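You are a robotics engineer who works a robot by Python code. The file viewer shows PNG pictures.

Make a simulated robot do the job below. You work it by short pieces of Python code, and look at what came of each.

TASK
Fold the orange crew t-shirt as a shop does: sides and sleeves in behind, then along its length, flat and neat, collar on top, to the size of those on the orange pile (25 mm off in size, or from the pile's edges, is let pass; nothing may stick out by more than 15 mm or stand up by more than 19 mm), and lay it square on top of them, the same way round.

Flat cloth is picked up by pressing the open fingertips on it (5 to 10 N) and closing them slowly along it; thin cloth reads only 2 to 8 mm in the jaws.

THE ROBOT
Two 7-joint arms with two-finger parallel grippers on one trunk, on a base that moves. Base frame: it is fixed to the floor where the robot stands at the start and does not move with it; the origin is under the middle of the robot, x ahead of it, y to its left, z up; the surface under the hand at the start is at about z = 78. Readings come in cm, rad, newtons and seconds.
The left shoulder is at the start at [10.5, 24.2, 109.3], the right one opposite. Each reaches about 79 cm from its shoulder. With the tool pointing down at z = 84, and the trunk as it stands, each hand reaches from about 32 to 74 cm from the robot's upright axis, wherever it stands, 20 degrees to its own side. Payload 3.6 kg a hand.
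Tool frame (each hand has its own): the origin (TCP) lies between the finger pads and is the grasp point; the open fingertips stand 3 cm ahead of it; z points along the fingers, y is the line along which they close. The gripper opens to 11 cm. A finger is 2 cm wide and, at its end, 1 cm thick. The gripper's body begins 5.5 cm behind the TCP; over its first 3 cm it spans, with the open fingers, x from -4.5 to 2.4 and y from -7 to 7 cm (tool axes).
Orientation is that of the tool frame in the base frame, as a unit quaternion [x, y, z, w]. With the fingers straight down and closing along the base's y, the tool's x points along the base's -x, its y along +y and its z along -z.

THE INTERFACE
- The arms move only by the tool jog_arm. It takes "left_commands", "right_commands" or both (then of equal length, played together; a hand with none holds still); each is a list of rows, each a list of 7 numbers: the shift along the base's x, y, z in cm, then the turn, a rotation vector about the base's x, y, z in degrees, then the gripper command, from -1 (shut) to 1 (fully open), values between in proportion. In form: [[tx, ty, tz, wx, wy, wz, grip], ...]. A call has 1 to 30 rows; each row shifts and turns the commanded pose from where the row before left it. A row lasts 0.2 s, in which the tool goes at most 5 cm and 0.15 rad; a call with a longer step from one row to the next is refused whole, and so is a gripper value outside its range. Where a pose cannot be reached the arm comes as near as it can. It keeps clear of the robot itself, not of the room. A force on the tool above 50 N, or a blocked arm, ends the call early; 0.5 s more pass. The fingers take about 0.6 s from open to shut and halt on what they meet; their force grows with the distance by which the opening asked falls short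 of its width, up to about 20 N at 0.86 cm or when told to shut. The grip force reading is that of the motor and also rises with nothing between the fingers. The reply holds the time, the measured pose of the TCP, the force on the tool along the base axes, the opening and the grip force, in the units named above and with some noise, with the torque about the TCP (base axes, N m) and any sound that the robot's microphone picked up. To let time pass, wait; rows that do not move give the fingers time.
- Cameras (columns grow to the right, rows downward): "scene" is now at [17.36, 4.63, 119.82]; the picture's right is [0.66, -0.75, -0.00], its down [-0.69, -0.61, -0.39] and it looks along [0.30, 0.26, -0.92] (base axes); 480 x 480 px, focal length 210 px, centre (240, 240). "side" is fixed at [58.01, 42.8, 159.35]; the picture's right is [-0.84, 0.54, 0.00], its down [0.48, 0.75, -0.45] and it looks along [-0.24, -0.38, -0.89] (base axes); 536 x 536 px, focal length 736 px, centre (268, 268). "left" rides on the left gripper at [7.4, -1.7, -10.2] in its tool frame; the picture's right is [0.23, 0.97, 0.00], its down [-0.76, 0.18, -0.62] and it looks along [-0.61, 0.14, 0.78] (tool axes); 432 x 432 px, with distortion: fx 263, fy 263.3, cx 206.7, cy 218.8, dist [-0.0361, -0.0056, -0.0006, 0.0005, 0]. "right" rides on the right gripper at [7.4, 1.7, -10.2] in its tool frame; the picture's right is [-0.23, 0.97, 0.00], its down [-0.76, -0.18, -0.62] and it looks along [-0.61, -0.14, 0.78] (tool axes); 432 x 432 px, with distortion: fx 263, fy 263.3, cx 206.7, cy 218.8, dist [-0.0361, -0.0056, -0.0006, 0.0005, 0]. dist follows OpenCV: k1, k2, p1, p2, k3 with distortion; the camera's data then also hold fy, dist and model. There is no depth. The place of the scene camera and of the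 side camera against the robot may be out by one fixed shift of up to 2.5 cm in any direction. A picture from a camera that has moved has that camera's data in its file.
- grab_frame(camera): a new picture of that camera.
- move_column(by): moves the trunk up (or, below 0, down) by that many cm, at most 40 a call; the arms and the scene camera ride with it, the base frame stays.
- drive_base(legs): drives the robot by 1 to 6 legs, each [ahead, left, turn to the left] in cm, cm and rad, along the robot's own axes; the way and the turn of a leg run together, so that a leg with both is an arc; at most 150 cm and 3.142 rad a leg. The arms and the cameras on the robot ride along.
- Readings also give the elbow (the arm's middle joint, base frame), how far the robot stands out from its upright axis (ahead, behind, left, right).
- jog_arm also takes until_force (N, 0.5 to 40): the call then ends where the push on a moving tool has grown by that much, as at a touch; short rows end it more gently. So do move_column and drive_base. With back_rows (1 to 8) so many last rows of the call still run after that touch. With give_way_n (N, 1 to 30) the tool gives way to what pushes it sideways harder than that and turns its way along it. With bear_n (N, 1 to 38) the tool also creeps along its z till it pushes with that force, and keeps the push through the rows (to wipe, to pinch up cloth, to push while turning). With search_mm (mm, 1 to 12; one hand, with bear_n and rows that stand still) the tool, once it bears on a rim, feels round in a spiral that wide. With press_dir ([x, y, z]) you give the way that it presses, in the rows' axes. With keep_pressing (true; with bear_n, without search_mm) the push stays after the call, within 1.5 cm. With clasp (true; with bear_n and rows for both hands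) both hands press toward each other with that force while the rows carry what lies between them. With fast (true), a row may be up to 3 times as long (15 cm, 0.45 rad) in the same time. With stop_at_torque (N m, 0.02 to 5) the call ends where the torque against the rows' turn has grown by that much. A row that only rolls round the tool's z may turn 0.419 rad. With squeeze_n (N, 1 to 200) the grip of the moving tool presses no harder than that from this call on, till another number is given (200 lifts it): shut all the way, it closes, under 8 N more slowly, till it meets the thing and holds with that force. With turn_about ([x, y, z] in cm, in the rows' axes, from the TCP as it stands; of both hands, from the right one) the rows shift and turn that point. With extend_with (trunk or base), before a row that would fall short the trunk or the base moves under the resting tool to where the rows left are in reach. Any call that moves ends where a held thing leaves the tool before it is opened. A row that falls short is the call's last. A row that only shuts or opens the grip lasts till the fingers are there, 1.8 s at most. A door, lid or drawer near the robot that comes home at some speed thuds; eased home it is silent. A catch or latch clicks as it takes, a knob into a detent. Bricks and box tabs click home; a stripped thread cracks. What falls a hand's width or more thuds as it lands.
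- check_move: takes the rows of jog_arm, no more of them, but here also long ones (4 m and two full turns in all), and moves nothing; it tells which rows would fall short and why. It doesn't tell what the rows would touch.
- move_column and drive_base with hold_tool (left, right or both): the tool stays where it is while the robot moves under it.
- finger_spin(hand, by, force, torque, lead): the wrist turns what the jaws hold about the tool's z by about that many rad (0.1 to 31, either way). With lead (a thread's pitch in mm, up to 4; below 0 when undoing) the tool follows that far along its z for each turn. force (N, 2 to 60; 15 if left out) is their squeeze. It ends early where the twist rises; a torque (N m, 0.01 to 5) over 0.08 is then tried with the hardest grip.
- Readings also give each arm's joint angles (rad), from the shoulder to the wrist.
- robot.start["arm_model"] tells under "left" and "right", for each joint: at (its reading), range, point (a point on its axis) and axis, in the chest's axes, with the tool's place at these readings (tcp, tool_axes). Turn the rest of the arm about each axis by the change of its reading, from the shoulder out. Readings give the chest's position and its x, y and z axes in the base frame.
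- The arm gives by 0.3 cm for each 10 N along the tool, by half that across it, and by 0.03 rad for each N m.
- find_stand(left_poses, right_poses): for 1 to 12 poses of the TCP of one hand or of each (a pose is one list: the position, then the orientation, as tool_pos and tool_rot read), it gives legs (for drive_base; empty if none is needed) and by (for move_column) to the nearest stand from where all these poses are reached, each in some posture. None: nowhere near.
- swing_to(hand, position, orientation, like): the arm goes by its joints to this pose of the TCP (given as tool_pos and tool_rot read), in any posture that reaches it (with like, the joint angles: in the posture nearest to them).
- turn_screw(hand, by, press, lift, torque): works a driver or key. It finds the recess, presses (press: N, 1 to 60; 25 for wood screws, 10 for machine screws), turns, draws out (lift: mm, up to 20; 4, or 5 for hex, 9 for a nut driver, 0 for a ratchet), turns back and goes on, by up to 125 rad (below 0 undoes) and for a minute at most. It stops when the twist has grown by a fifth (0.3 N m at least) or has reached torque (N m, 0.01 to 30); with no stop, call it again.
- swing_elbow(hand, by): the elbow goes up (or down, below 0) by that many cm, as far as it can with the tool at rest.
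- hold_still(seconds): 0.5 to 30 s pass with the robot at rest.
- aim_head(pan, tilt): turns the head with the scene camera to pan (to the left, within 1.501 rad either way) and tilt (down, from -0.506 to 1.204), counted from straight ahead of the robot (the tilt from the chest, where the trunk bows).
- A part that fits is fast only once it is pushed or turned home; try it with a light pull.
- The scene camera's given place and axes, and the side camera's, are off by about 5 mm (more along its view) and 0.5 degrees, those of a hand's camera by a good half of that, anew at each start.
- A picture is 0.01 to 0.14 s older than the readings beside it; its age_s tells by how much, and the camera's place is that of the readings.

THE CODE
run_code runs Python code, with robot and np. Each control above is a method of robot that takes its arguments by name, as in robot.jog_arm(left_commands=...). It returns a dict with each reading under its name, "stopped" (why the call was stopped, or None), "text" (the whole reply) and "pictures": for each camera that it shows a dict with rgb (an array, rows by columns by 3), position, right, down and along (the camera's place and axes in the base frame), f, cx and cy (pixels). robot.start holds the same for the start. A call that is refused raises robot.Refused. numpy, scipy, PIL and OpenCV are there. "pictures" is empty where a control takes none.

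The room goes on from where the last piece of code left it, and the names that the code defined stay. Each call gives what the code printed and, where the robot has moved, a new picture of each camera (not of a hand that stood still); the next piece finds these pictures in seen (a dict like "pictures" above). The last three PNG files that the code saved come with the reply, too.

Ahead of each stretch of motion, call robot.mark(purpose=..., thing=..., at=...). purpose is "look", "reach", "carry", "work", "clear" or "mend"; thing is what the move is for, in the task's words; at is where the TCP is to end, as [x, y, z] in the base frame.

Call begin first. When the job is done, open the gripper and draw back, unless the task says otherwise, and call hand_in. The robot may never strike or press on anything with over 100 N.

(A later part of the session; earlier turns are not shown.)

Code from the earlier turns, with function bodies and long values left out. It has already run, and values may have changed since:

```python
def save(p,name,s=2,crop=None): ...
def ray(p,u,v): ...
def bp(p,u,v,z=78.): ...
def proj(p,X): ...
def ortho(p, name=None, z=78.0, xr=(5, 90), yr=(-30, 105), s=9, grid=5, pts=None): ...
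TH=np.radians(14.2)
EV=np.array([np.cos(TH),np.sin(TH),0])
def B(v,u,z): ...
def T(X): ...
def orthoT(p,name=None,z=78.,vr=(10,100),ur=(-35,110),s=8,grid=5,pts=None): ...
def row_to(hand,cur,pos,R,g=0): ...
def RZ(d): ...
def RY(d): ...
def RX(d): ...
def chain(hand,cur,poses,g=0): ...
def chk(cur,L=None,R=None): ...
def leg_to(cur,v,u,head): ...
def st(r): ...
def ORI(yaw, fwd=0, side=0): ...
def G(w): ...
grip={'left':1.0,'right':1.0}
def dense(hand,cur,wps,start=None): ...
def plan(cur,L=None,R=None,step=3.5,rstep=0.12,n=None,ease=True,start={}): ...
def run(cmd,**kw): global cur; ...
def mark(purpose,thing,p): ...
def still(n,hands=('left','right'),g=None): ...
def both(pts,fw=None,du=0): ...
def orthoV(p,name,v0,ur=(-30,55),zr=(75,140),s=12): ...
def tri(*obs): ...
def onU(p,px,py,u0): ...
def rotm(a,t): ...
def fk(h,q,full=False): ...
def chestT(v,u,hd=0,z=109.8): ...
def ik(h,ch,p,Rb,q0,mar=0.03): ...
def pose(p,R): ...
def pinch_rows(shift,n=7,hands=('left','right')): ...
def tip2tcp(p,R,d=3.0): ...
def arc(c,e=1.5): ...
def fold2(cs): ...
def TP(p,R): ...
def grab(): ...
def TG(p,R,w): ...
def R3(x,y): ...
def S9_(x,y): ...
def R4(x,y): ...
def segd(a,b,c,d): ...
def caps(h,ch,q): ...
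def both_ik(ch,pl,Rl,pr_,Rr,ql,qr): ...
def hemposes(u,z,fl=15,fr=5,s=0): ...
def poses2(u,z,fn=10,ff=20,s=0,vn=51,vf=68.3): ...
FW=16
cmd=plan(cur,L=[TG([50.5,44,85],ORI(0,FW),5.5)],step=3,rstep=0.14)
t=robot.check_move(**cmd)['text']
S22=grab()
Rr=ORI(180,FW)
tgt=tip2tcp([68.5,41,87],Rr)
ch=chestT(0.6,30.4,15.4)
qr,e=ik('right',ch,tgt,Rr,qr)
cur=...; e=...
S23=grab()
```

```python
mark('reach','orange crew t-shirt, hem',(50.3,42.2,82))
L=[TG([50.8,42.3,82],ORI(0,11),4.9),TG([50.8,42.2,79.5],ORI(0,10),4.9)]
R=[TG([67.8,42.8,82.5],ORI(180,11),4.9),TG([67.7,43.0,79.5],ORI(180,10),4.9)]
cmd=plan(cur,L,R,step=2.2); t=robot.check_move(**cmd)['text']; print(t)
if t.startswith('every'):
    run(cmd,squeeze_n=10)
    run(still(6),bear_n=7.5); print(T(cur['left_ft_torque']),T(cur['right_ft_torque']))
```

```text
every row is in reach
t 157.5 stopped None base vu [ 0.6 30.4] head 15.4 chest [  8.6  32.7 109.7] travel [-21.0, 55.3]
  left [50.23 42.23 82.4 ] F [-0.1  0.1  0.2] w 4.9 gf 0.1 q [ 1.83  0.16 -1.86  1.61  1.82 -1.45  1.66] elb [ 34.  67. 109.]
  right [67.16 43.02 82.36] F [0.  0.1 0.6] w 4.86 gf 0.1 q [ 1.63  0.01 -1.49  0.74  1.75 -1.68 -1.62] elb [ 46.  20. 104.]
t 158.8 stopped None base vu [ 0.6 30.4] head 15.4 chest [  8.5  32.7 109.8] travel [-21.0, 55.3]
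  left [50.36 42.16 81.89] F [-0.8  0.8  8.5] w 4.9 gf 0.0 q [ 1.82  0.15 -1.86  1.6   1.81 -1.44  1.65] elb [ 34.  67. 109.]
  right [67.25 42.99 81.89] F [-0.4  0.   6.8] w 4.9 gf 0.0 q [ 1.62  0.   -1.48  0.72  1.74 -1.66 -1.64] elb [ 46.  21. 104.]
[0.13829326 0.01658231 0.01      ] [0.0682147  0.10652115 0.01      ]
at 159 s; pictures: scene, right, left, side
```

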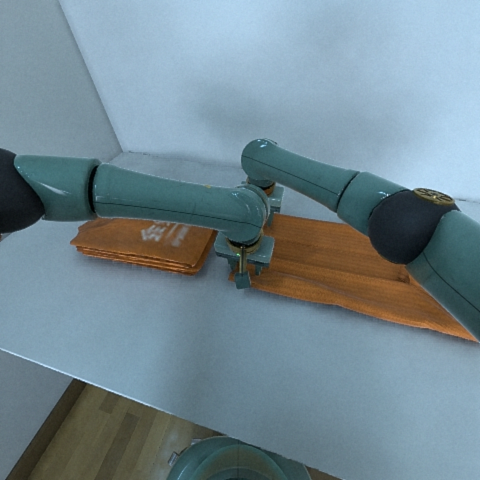

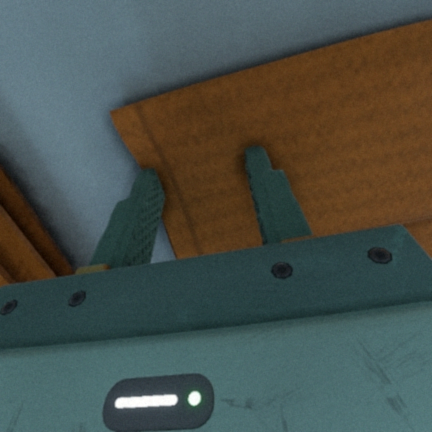

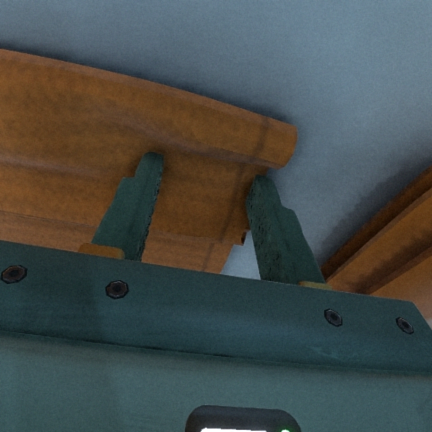

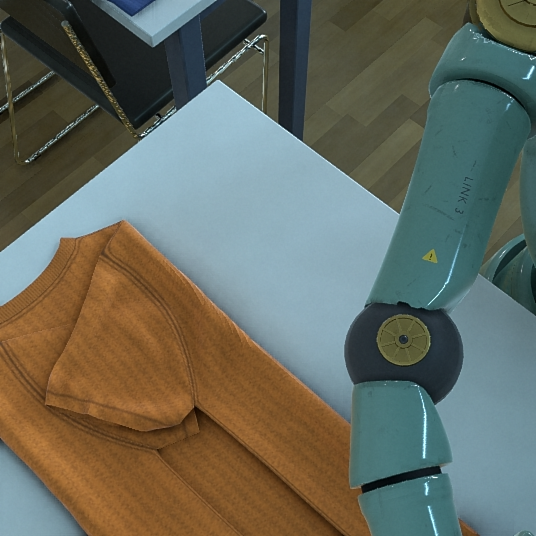

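```python
c=still(8,g=-1)
for h in c: c[h].append([0,0,0,0,0,0,-1])
c['left_commands'][0][3:6]=[float(x) for x in 0.3*EV]; c['right_commands'][0][3:6]=[float(x) for x in 0.15*EV]
run(c,bear_n=7.5)
S24=grab(); save(S24['left'],'a.png',4,(60,70,330,270)); save(S24['right'],'b.png',4,(60,60,330,270))
```

```text
t 162.8 stopped None base vu [ 0.6 30.4] head 15.4 chest [  8.5  32.6 109.7] travel [-21.0, 55.3]
  left [50.34 42.08 81.93] F [-0.8 -0.9  7.7] w 0.61 gf 10.1 q [ 1.82  0.15 -1.86  1.59  1.81 -1.45  1.65] elb [ 34.  66. 109.]
  right [67.38 42.94 81.88] F [-0.5 -0.9  6.9] w 0.95 gf 9.1 q [ 1.62 -0.   -1.48  0.7   1.74 -1.66 -1.65] elb [ 46.  21. 104.]
at 163 s; pictures: scene, right, left, side, a.png, b.png
```

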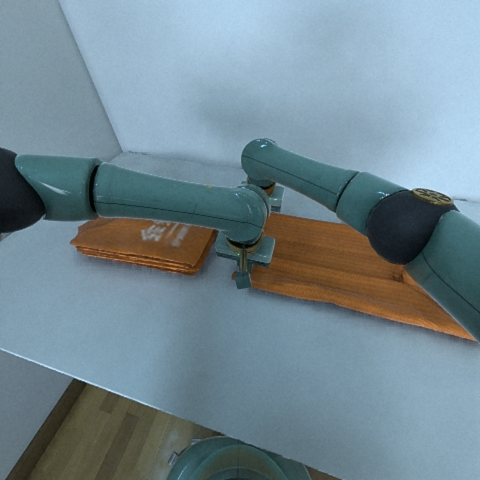

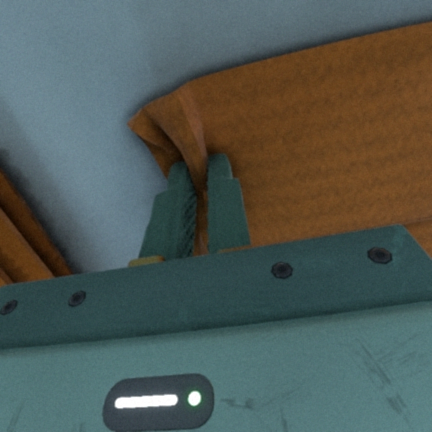

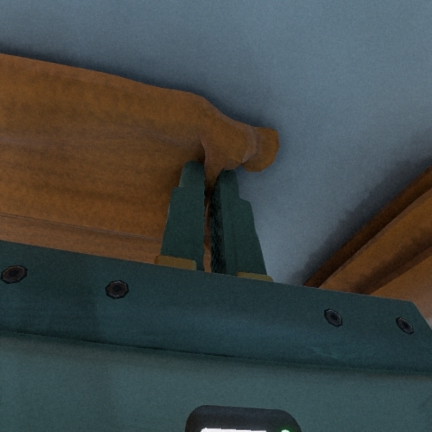

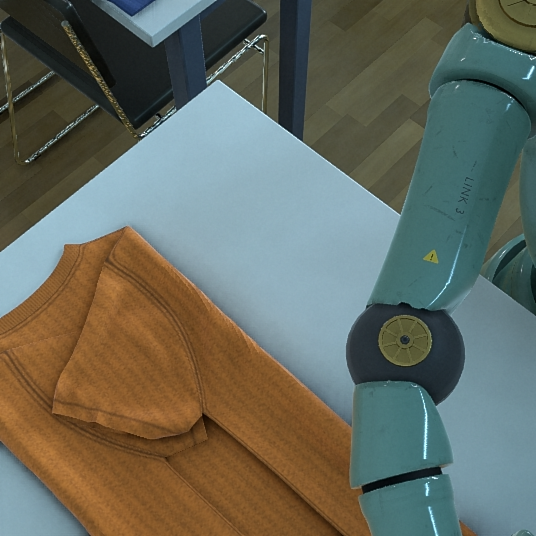

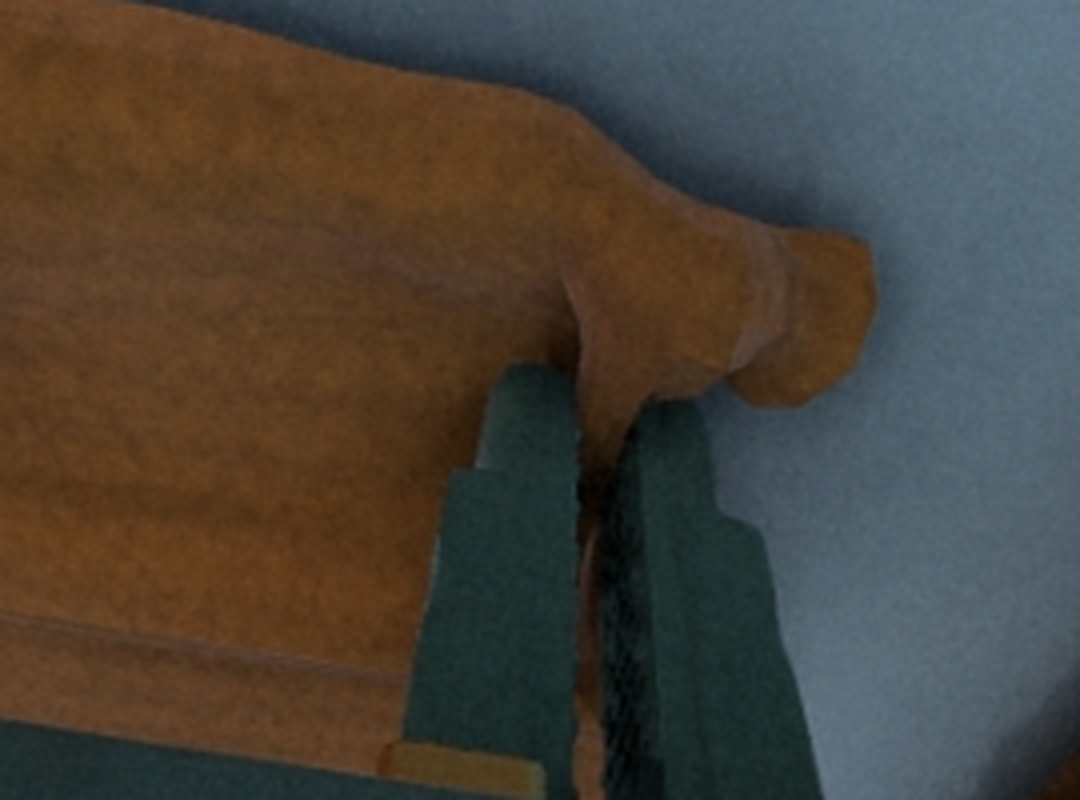

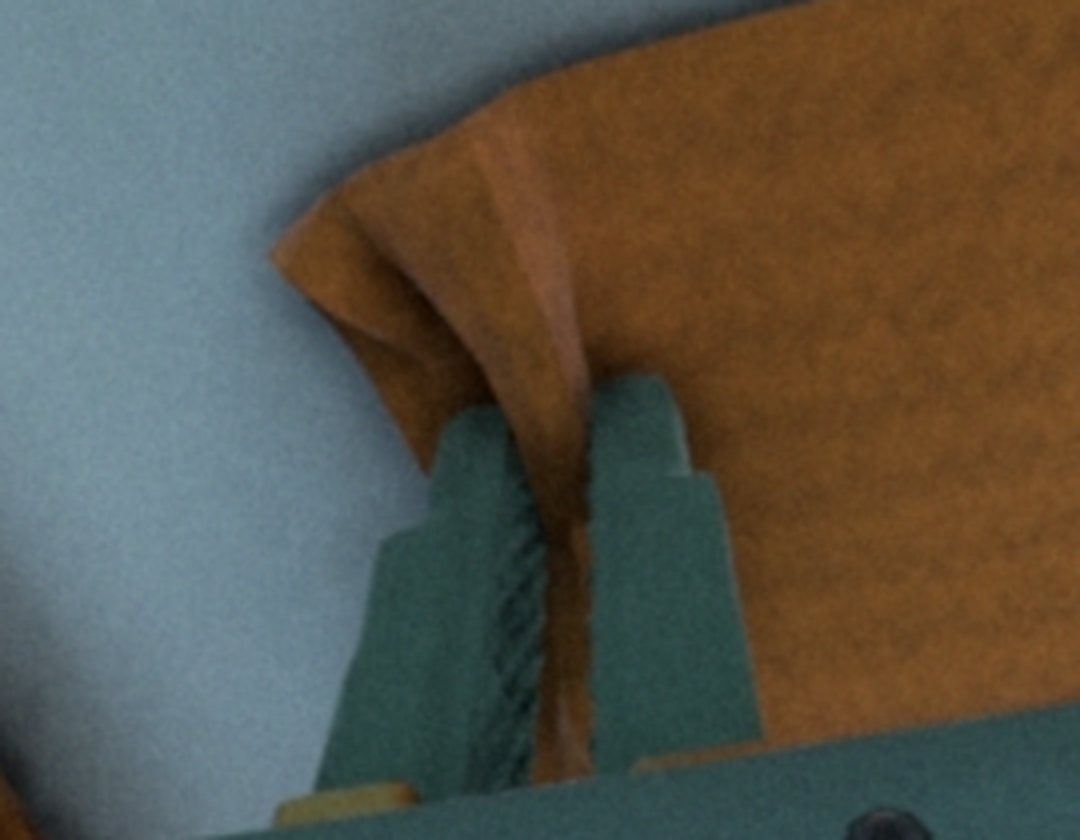

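```python
mark('work','orange crew t-shirt, fold along its length',(50.3,43,92))
def hem(u,z,f=16,s=0,dv=0):
    return TG([50.85+dv,u,z],ORI(0,f,s),0),TG([67.9+dv,u+0.85,z],ORI(180,f,s),0)
def hems(lst):
    X=[hem(*a) for a in lst]; return [x[0] for x in X],[x[1] for x in X]
L,R=hems([(42.3,82,11),(43,89,13)])
run(plan(cur,L,R,step=2))
S25=grab(); save(S25['scene'],'a.png',5,(170,150,370,320))
```

```text
t 165.3 stopped None base vu [ 0.6 30.4] head 15.4 chest [  8.6  32.7 109.8] travel [-21.0, 55.3]
  left [50.27 43.15 91.54] F [ 0.3 -0.4 -0.3] w 0.49 gf 9.7 q [ 2.02  0.21 -1.78  1.7   2.   -1.55  1.68] elb [ 33.  68. 115.]
  right [67.19 43.92 91.5 ] F [-0.1 -0.1  0. ] w 0.8 gf 10.7 q [ 1.77  0.03 -1.43  0.83  1.84 -1.86 -1.49] elb [ 46.  20. 108.]
at 165 s; pictures: scene, right, left, side, a.png
```

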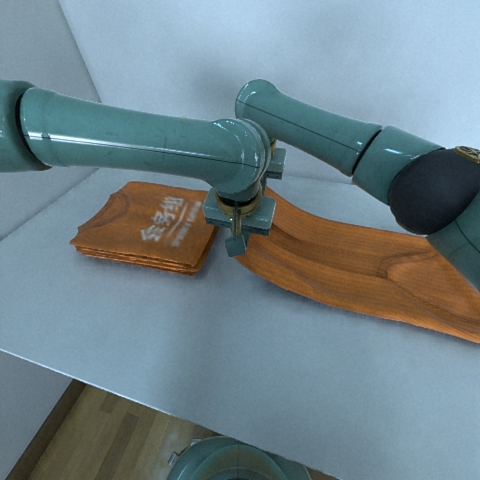

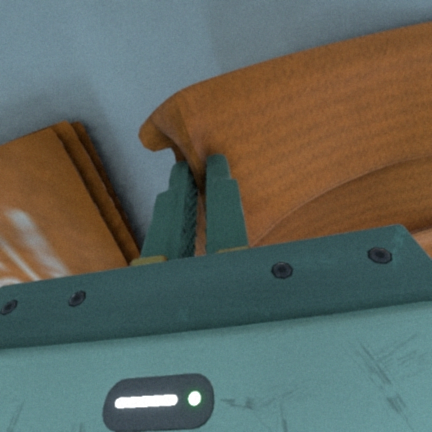

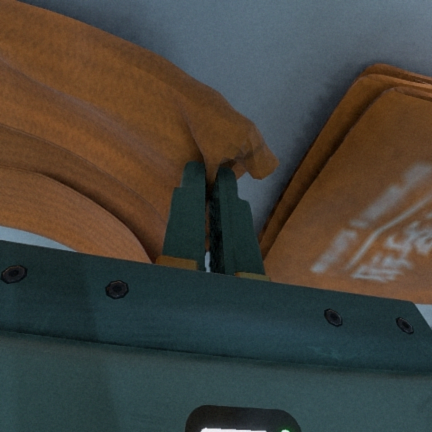

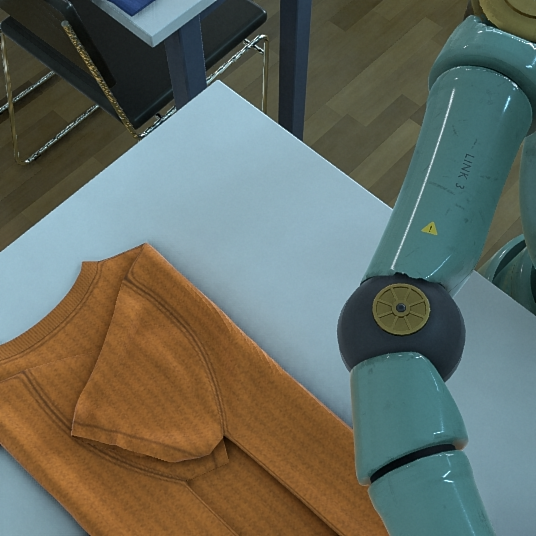

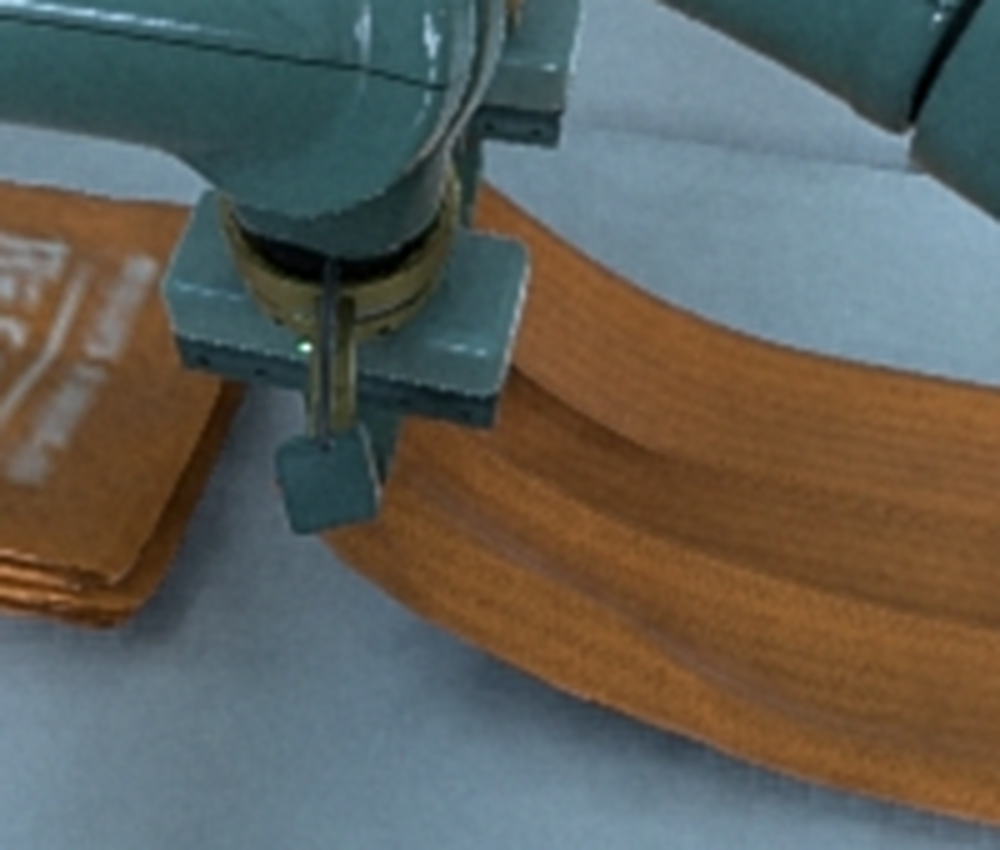

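```python
L,R=hems([(44.5,96,17),(45.8,102.8,21)])
cmd=plan(cur,L,R,step=2); t=robot.check_move(**cmd)['text']; print(t)
if t.startswith('every'):
    run(cmd); S26=grab()
    orthoT(S26['side'],'a.png',z=79.0,vr=(40,76),ur=(-20,35),s=18,grid=2)
    orthoT(S26['scene'],'b.png',z=79.0,vr=(40,76),ur=(-20,60),s=14,grid=2)
```

```text
every row is in reach
t 168.2 stopped None base vu [ 0.6 30.4] head 15.4 chest [  8.7  32.7 109.7] travel [-21.0, 55.3]
  left [ 49.79  45.77 105.63] F [ 0.4 -0.2 -0.2] w 0.49 gf 9.9 q [ 2.29  0.33 -1.67  1.76  2.19 -1.67  1.67] elb [ 28.  71. 123.]
  right [ 66.8   46.62 105.61] F [-0.2  0.4 -0.4] w 0.8 gf 10.7 q [ 2.01 -0.08 -1.39  0.72  1.93 -2.02 -1.43] elb [ 44.  23. 116.]
at 168 s; pictures: scene, right, left, side, a.png, b.png
```

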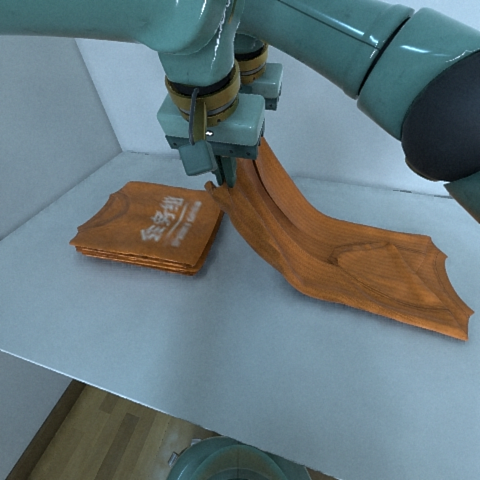

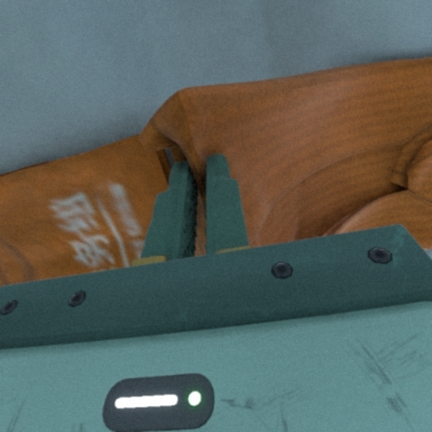

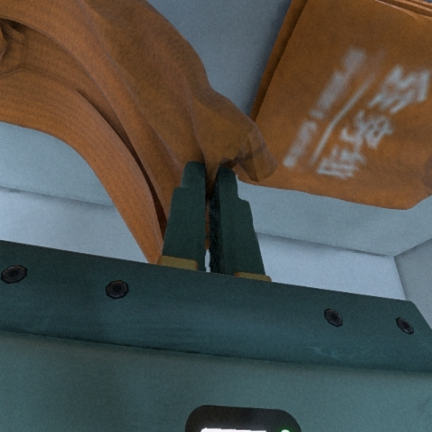

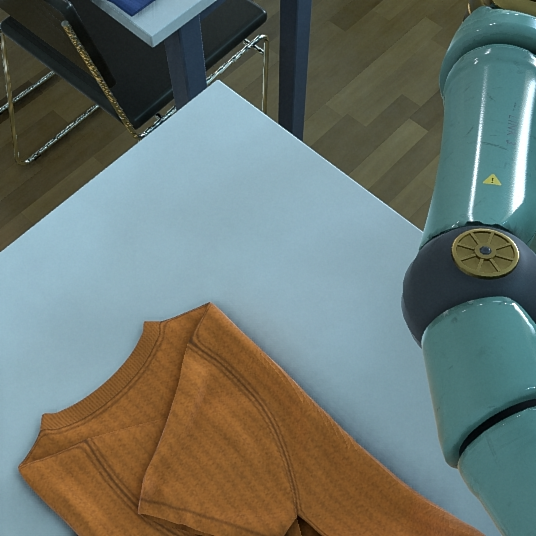

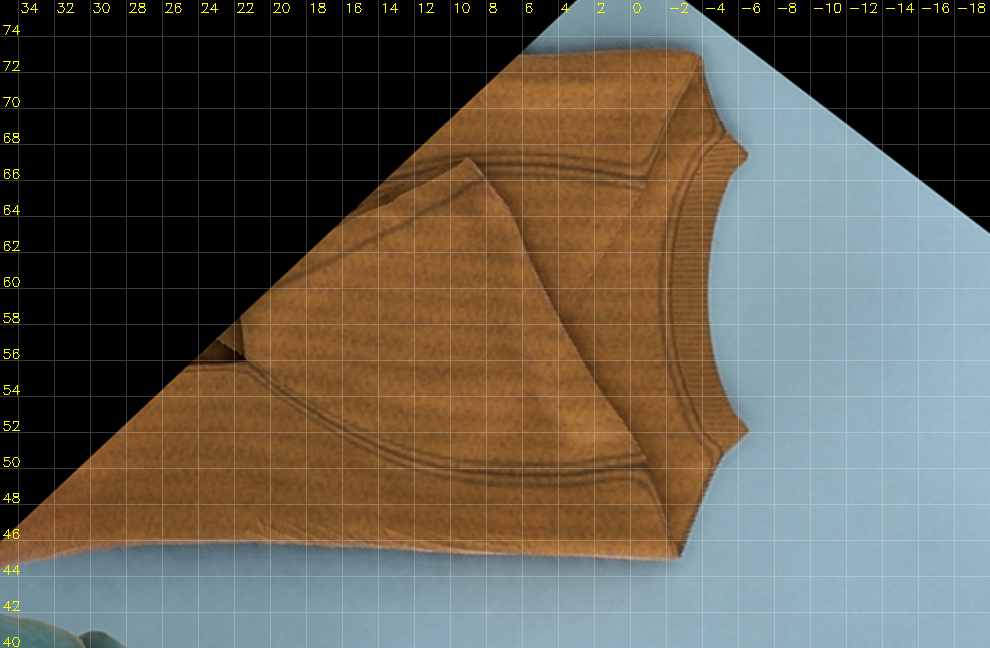

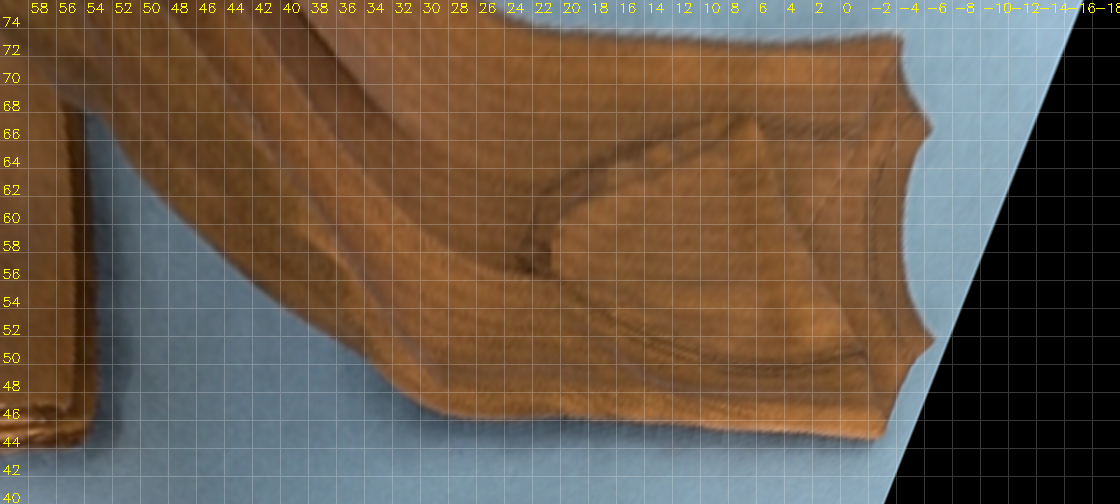

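```python
mark('work','orange crew t-shirt, fold along its length',(49.8,18.3,105.6))
h0=cur['robot x, y, heading'][2]
cur=robot.drive_base(legs=[leg_to(cur,0.6,3.0,h0)]); st(cur); S27=grab()
orthoT(S27['scene'],'a.png',z=79.0,vr=(40,76),ur=(-20,60),s=14,grid=2)
```

```text
t 170.6 stopped None base vu [0.4 2.7] head 15.4 chest [  8.6   4.9 109.7] travel [-21.0, 55.3]
  left [ 49.64  17.95 105.64] F [ 0.5 -0.1 -0.4] w 0.49 gf 9.6 q [ 2.29  0.33 -1.67  1.76  2.19 -1.67  1.68] elb [ 28.  43. 123.]
  right [ 66.72  18.81 105.59] F [-0.3  0.3 -0.2] w 0.8 gf 11.5 q [ 2.01 -0.08 -1.39  0.72  1.93 -2.02 -1.43] elb [ 44.  -5. 116.]
at 171 s; pictures: scene, right, left, side, a.png
```

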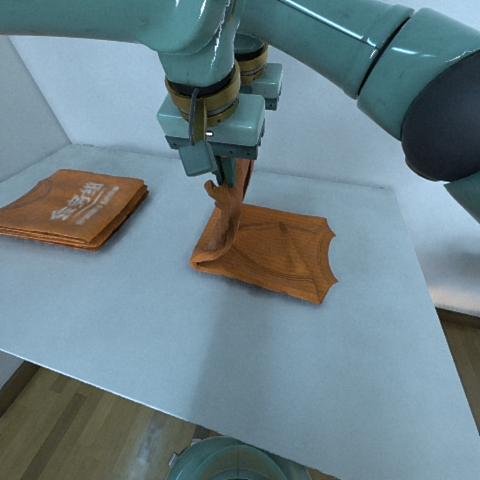

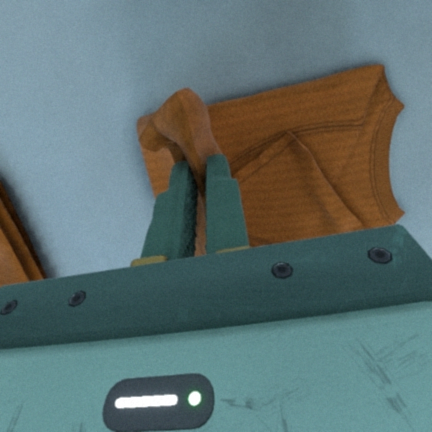

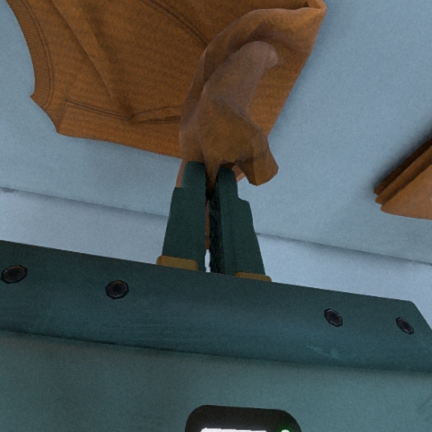

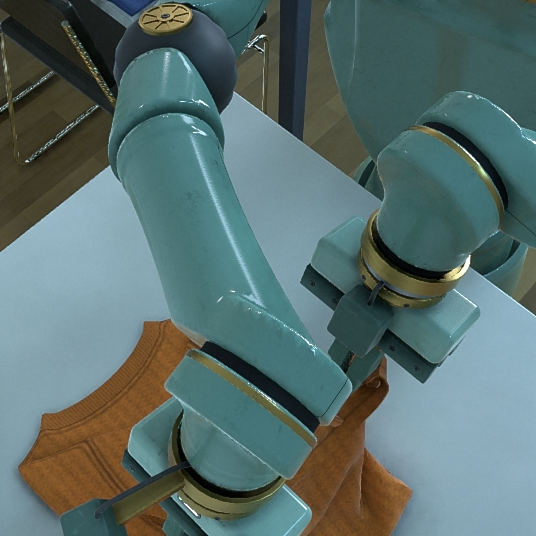

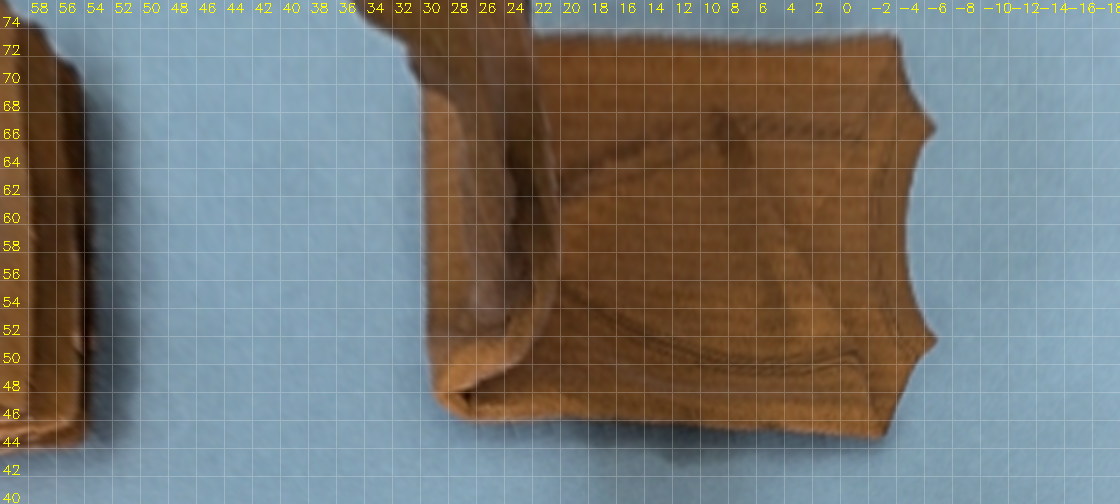

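```python
save(S27['scene'],'a.png',6,(170,150,350,320)); save(S27['left'],'b.png',3,(0,0,380,270)); save(S27['right'],'c.png',3,(90,40,432,270))
```

```text
at 171 s; pictures: a.png, b.png, c.png
```

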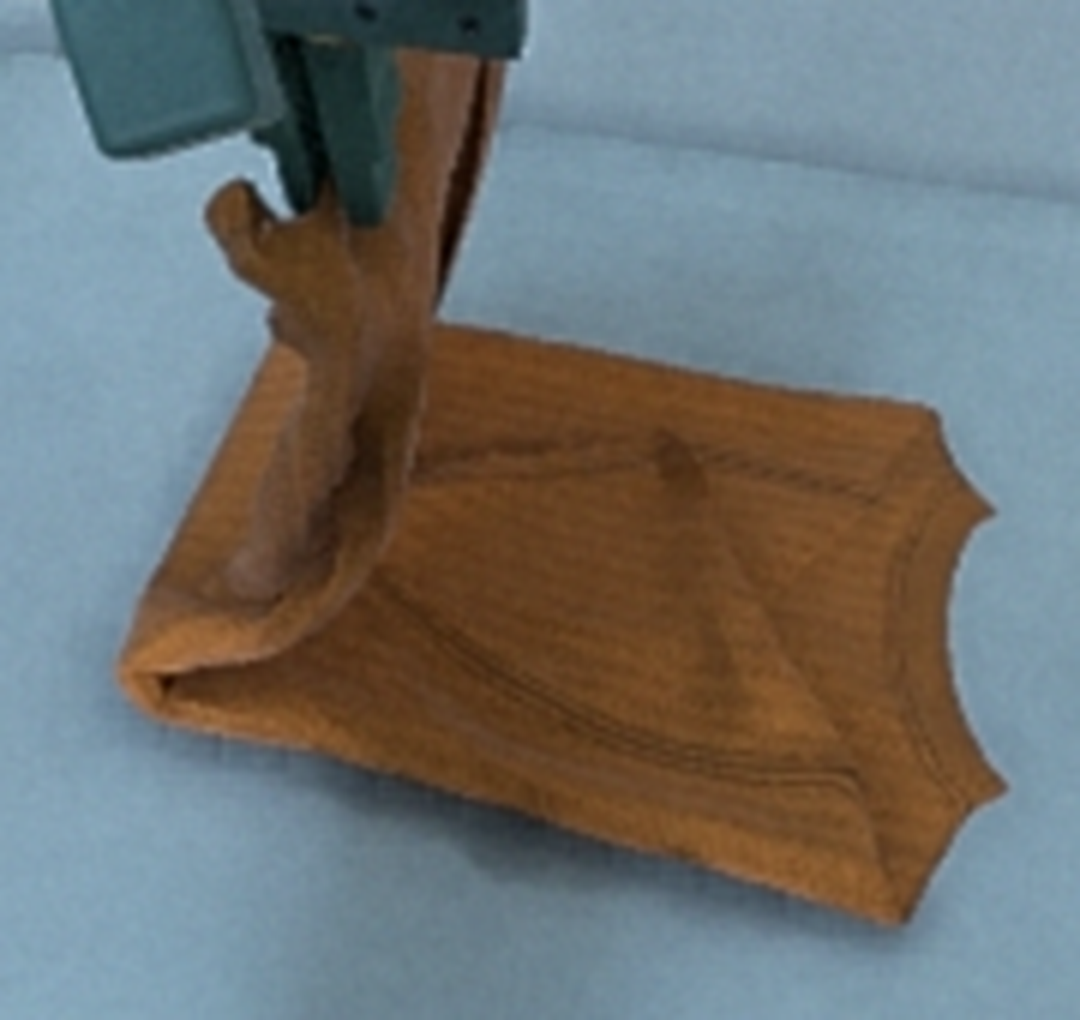

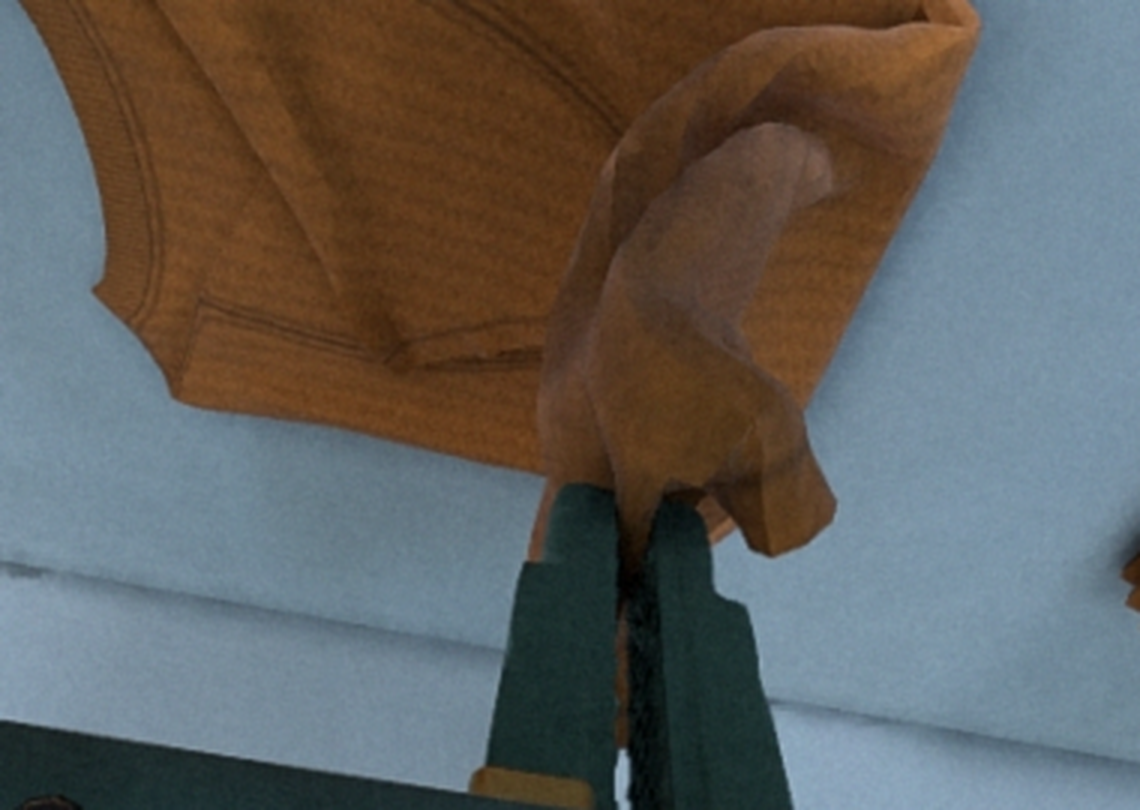

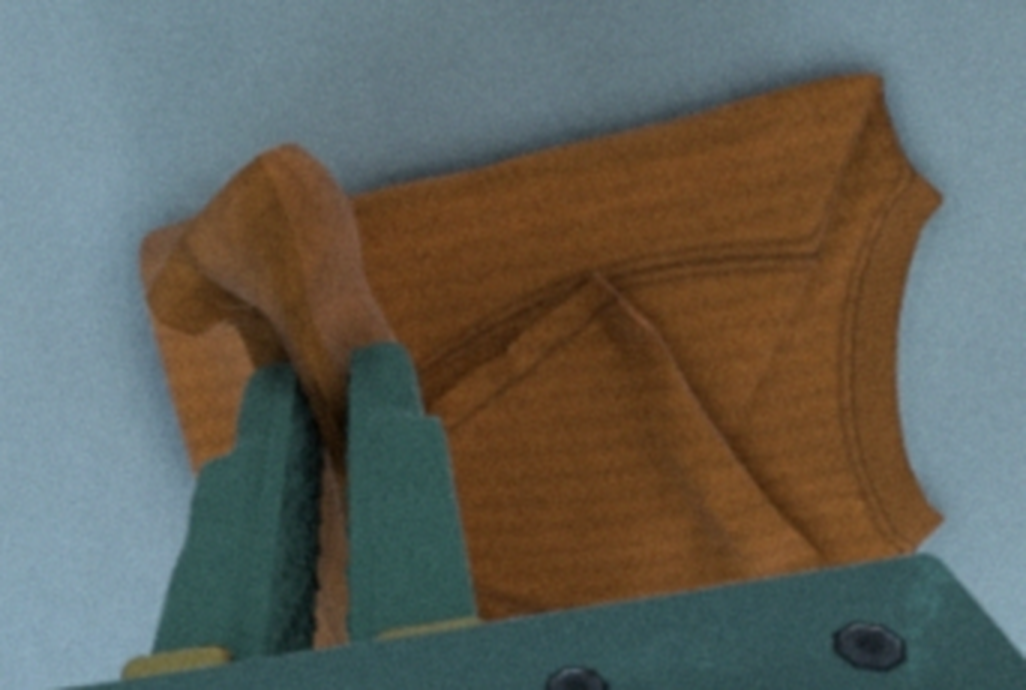

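```python
mark('work','orange crew t-shirt, fold along its length',(50,2.3,85))
L,R=hems([(13,99.5,19,2,0.1),(8,94,16,5,0.2),(4.3,87.5,13,8,0.3),(2.3,82.3,11,10,0.3)])
cmd=plan(cur,L,R,step=2); t=robot.check_move(**cmd)['text']; print(t)
if t.startswith('every'):
    run(cmd); S28=grab()
    orthoT(S28['scene'],'a.png',z=80,vr=(40,78),ur=(-15,40),s=20,grid=2)
    save(S28['left'],'b.png',3,(0,0,432,270)); save(S28['right'],'c.png',3,(0,0,432,270))
```

```text
every row is in reach
t 175.7 stopped None base vu [0.4 2.8] head 15.4 chest [  8.6   5.  109.8] travel [-21.0, 55.3]
  left [50.53  1.8  85.19] F [-0.  -0.4  0.1] w 0.49 gf 9.3 q [ 1.94 -0.35 -1.92  1.21  2.07 -1.61  1.75] elb [ 35.  24. 112.]
  right [67.64  2.71 85.2 ] F [-0.2  0.6  0.6] w 0.8 gf 11.0 q [ 1.55  0.55 -1.32  1.35  1.74 -1.65 -1.58] elb [ 47. -24. 103.]
at 176 s; pictures: scene, right, left, side, a.png, b.png, c.png
```

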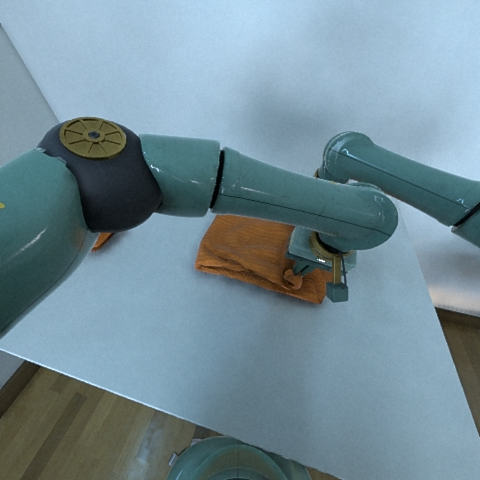

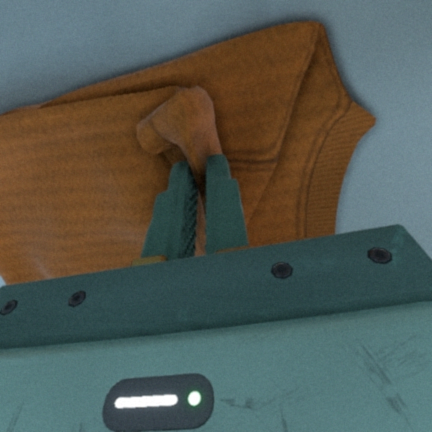

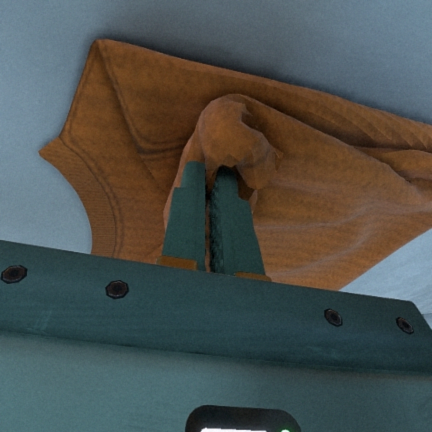

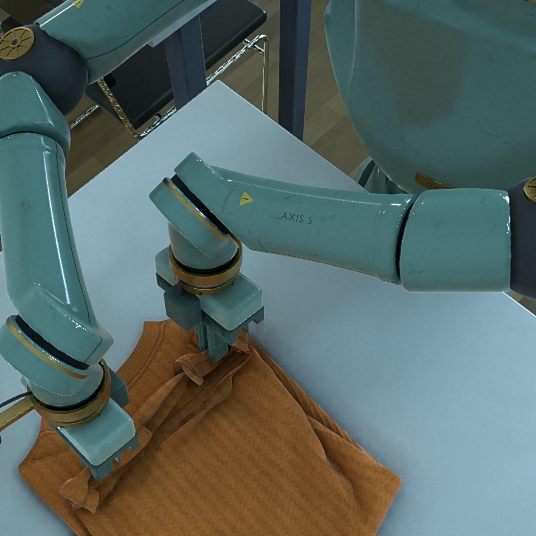

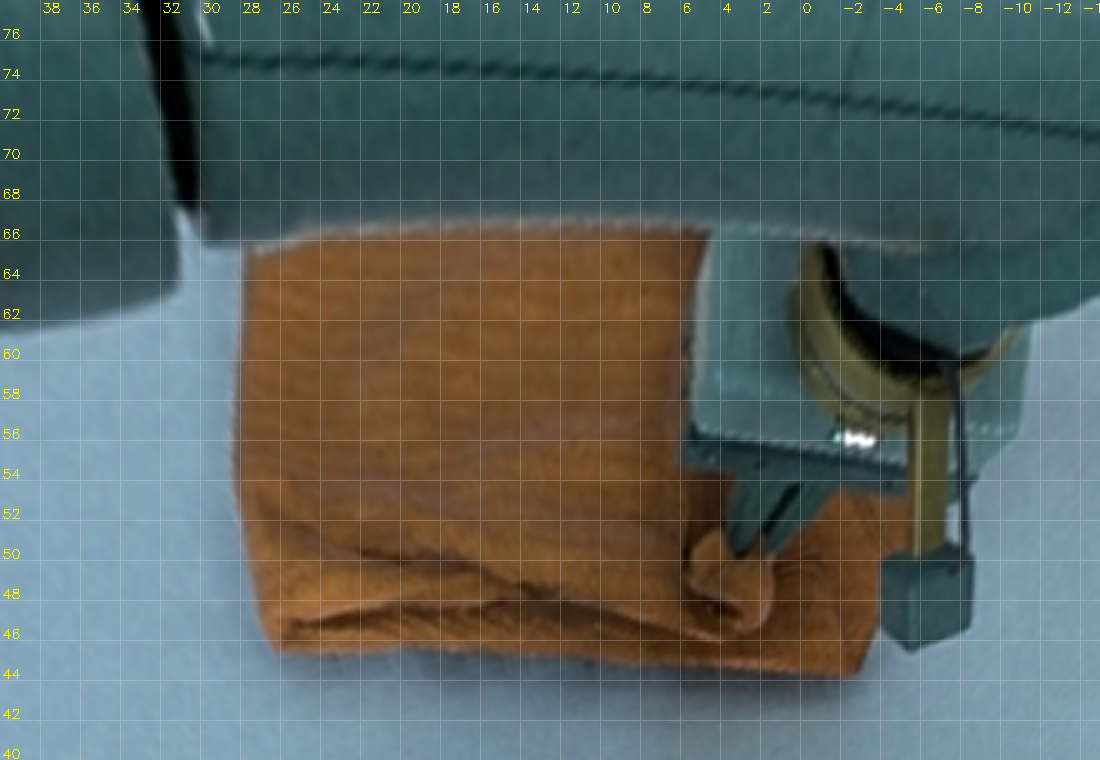

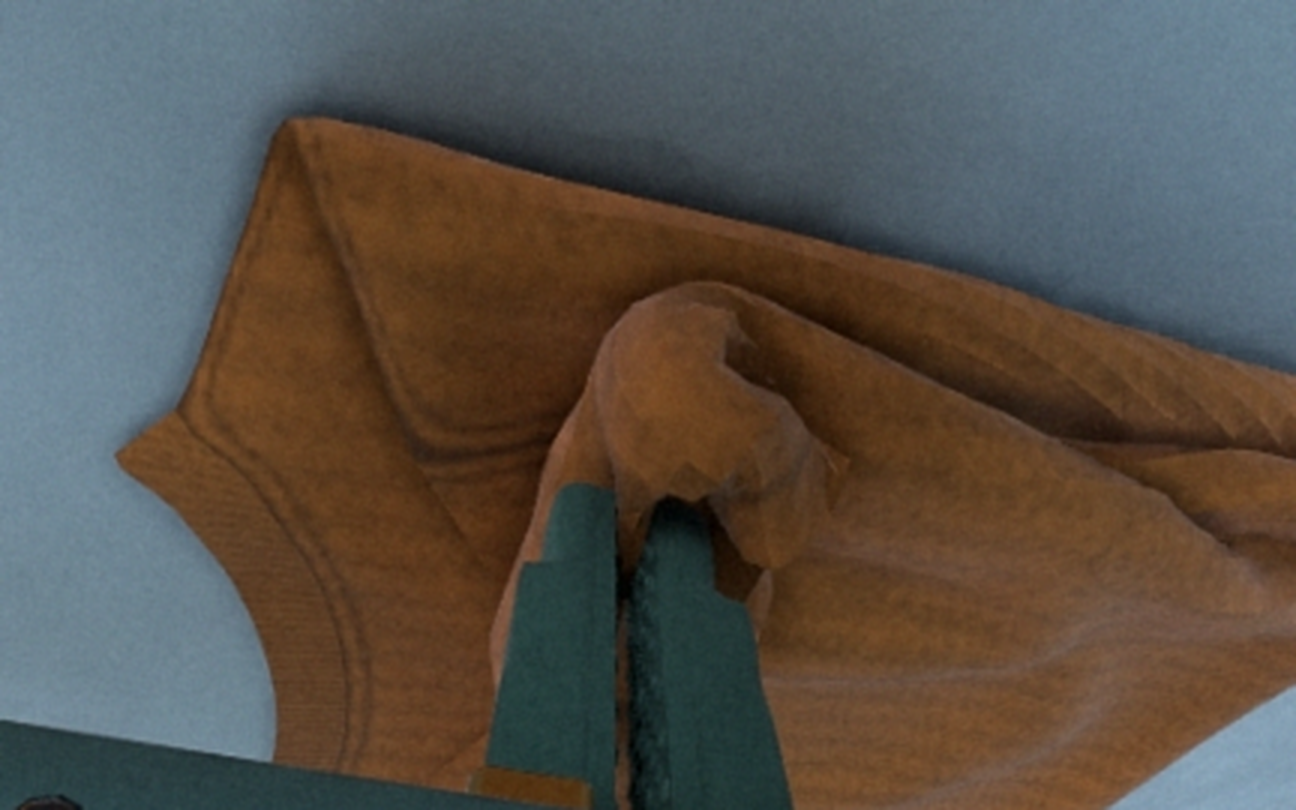

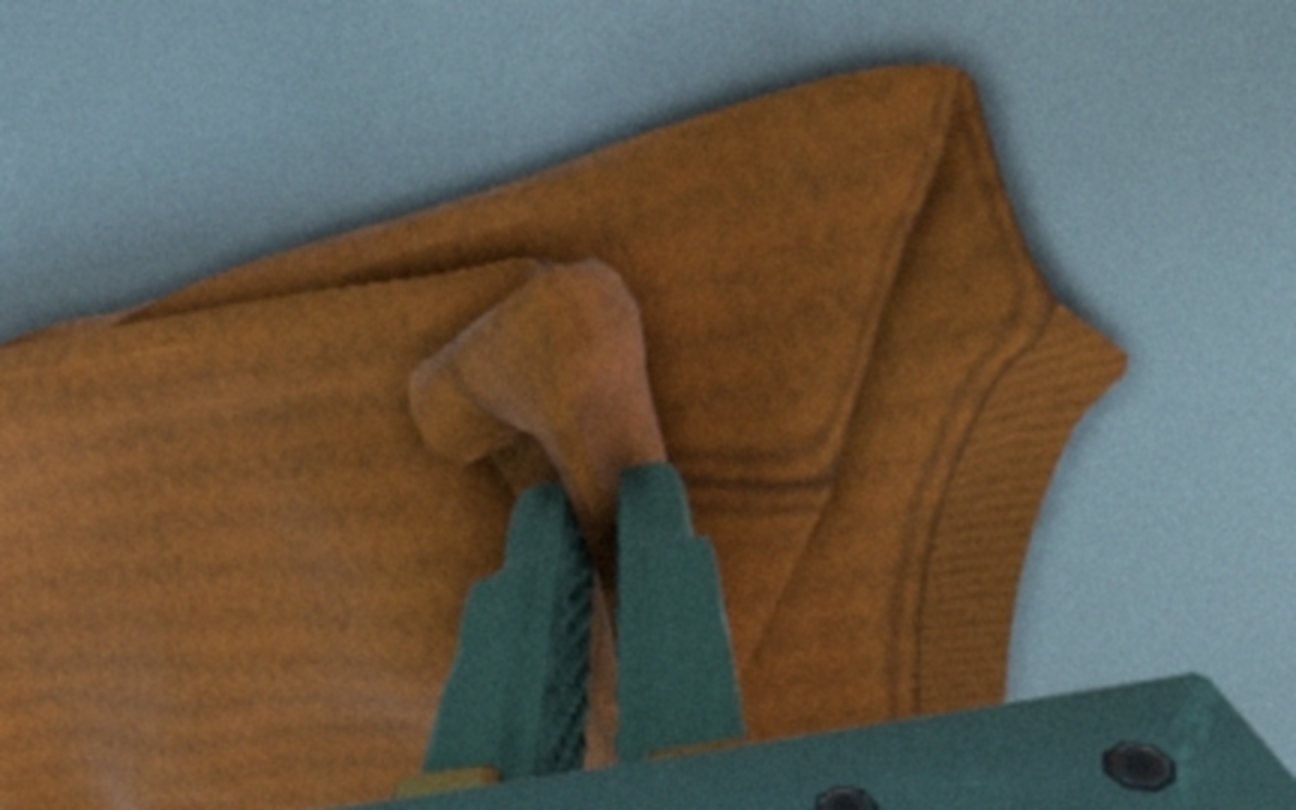

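```python
mark('clear','orange crew t-shirt, hem',(50.5,-3,89))
def hem2(u,z,f,s,w,dv=0.3):
    return TG([50.85+dv,u,z],ORI(0,f,s),w),TG([67.9+dv,u+0.85,z],ORI(180,f,s),w)
def hems2(lst):
    X=[hem2(*a) for a in lst]; return [x[0] for x in X],[x[1] for x in X]
L1,R1=hems2([(1.4,81.7,11,9,2.6)])
c1=plan(cur,L1,R1,n=3,ease=False)
for k in c1:
    for r_ in c1[k]: r_[6]=G(2.6)
L2,R2=hems2([(-1.5,81.4,11,2,2.8),(-5,81.3,11,-6,3.0),(-6.5,82.5,11,-9,3.4),(-3.5,87,11,-3,5)])
g0=dict(grip); grip['left']=grip['right']=G(2.6)
c2=plan(cur,L2,R2,step=1.5,start={'left':L1[0],'right':R1[0]}); grip.update(g0)
cmd={k:c1[k]+c2[k] for k in c1}
t=robot.check_move(**cmd)['text']; print(t)
if t.startswith('every'):
    run(cmd); S29=grab()
    orthoT(S29['side'],'a.png',z=80,vr=(40,78),ur=(-15,40),s=20,grid=2)
    save(S29['left'],'b.png',3,(0,0,432,270)); save(S29['right'],'c.png',3,(0,0,432,270))
```

```text
every row is in reach
t 179.1 stopped None base vu [0.4 2.8] head 15.4 chest [  8.6   5.  109.8] travel [-21.0, 55.3]
  left [50.68 -3.39 89.99] F [ 0.2 -0.1 -0.1] w 4.9 gf 0.1 q [ 1.95 -0.34 -1.76  1.18  2.07 -1.54  1.72] elb [ 35.  24. 113.]
  right [67.66 -2.65 89.9 ] F [-0.4  0.2 -0.2] w 4.98 gf 0.1 q [ 1.69  0.59 -1.4   1.38  1.91 -1.96 -1.47] elb [ 47. -25. 107.]
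at 179 s; pictures: scene, right, left, side, a.png, b.png, c.png
```

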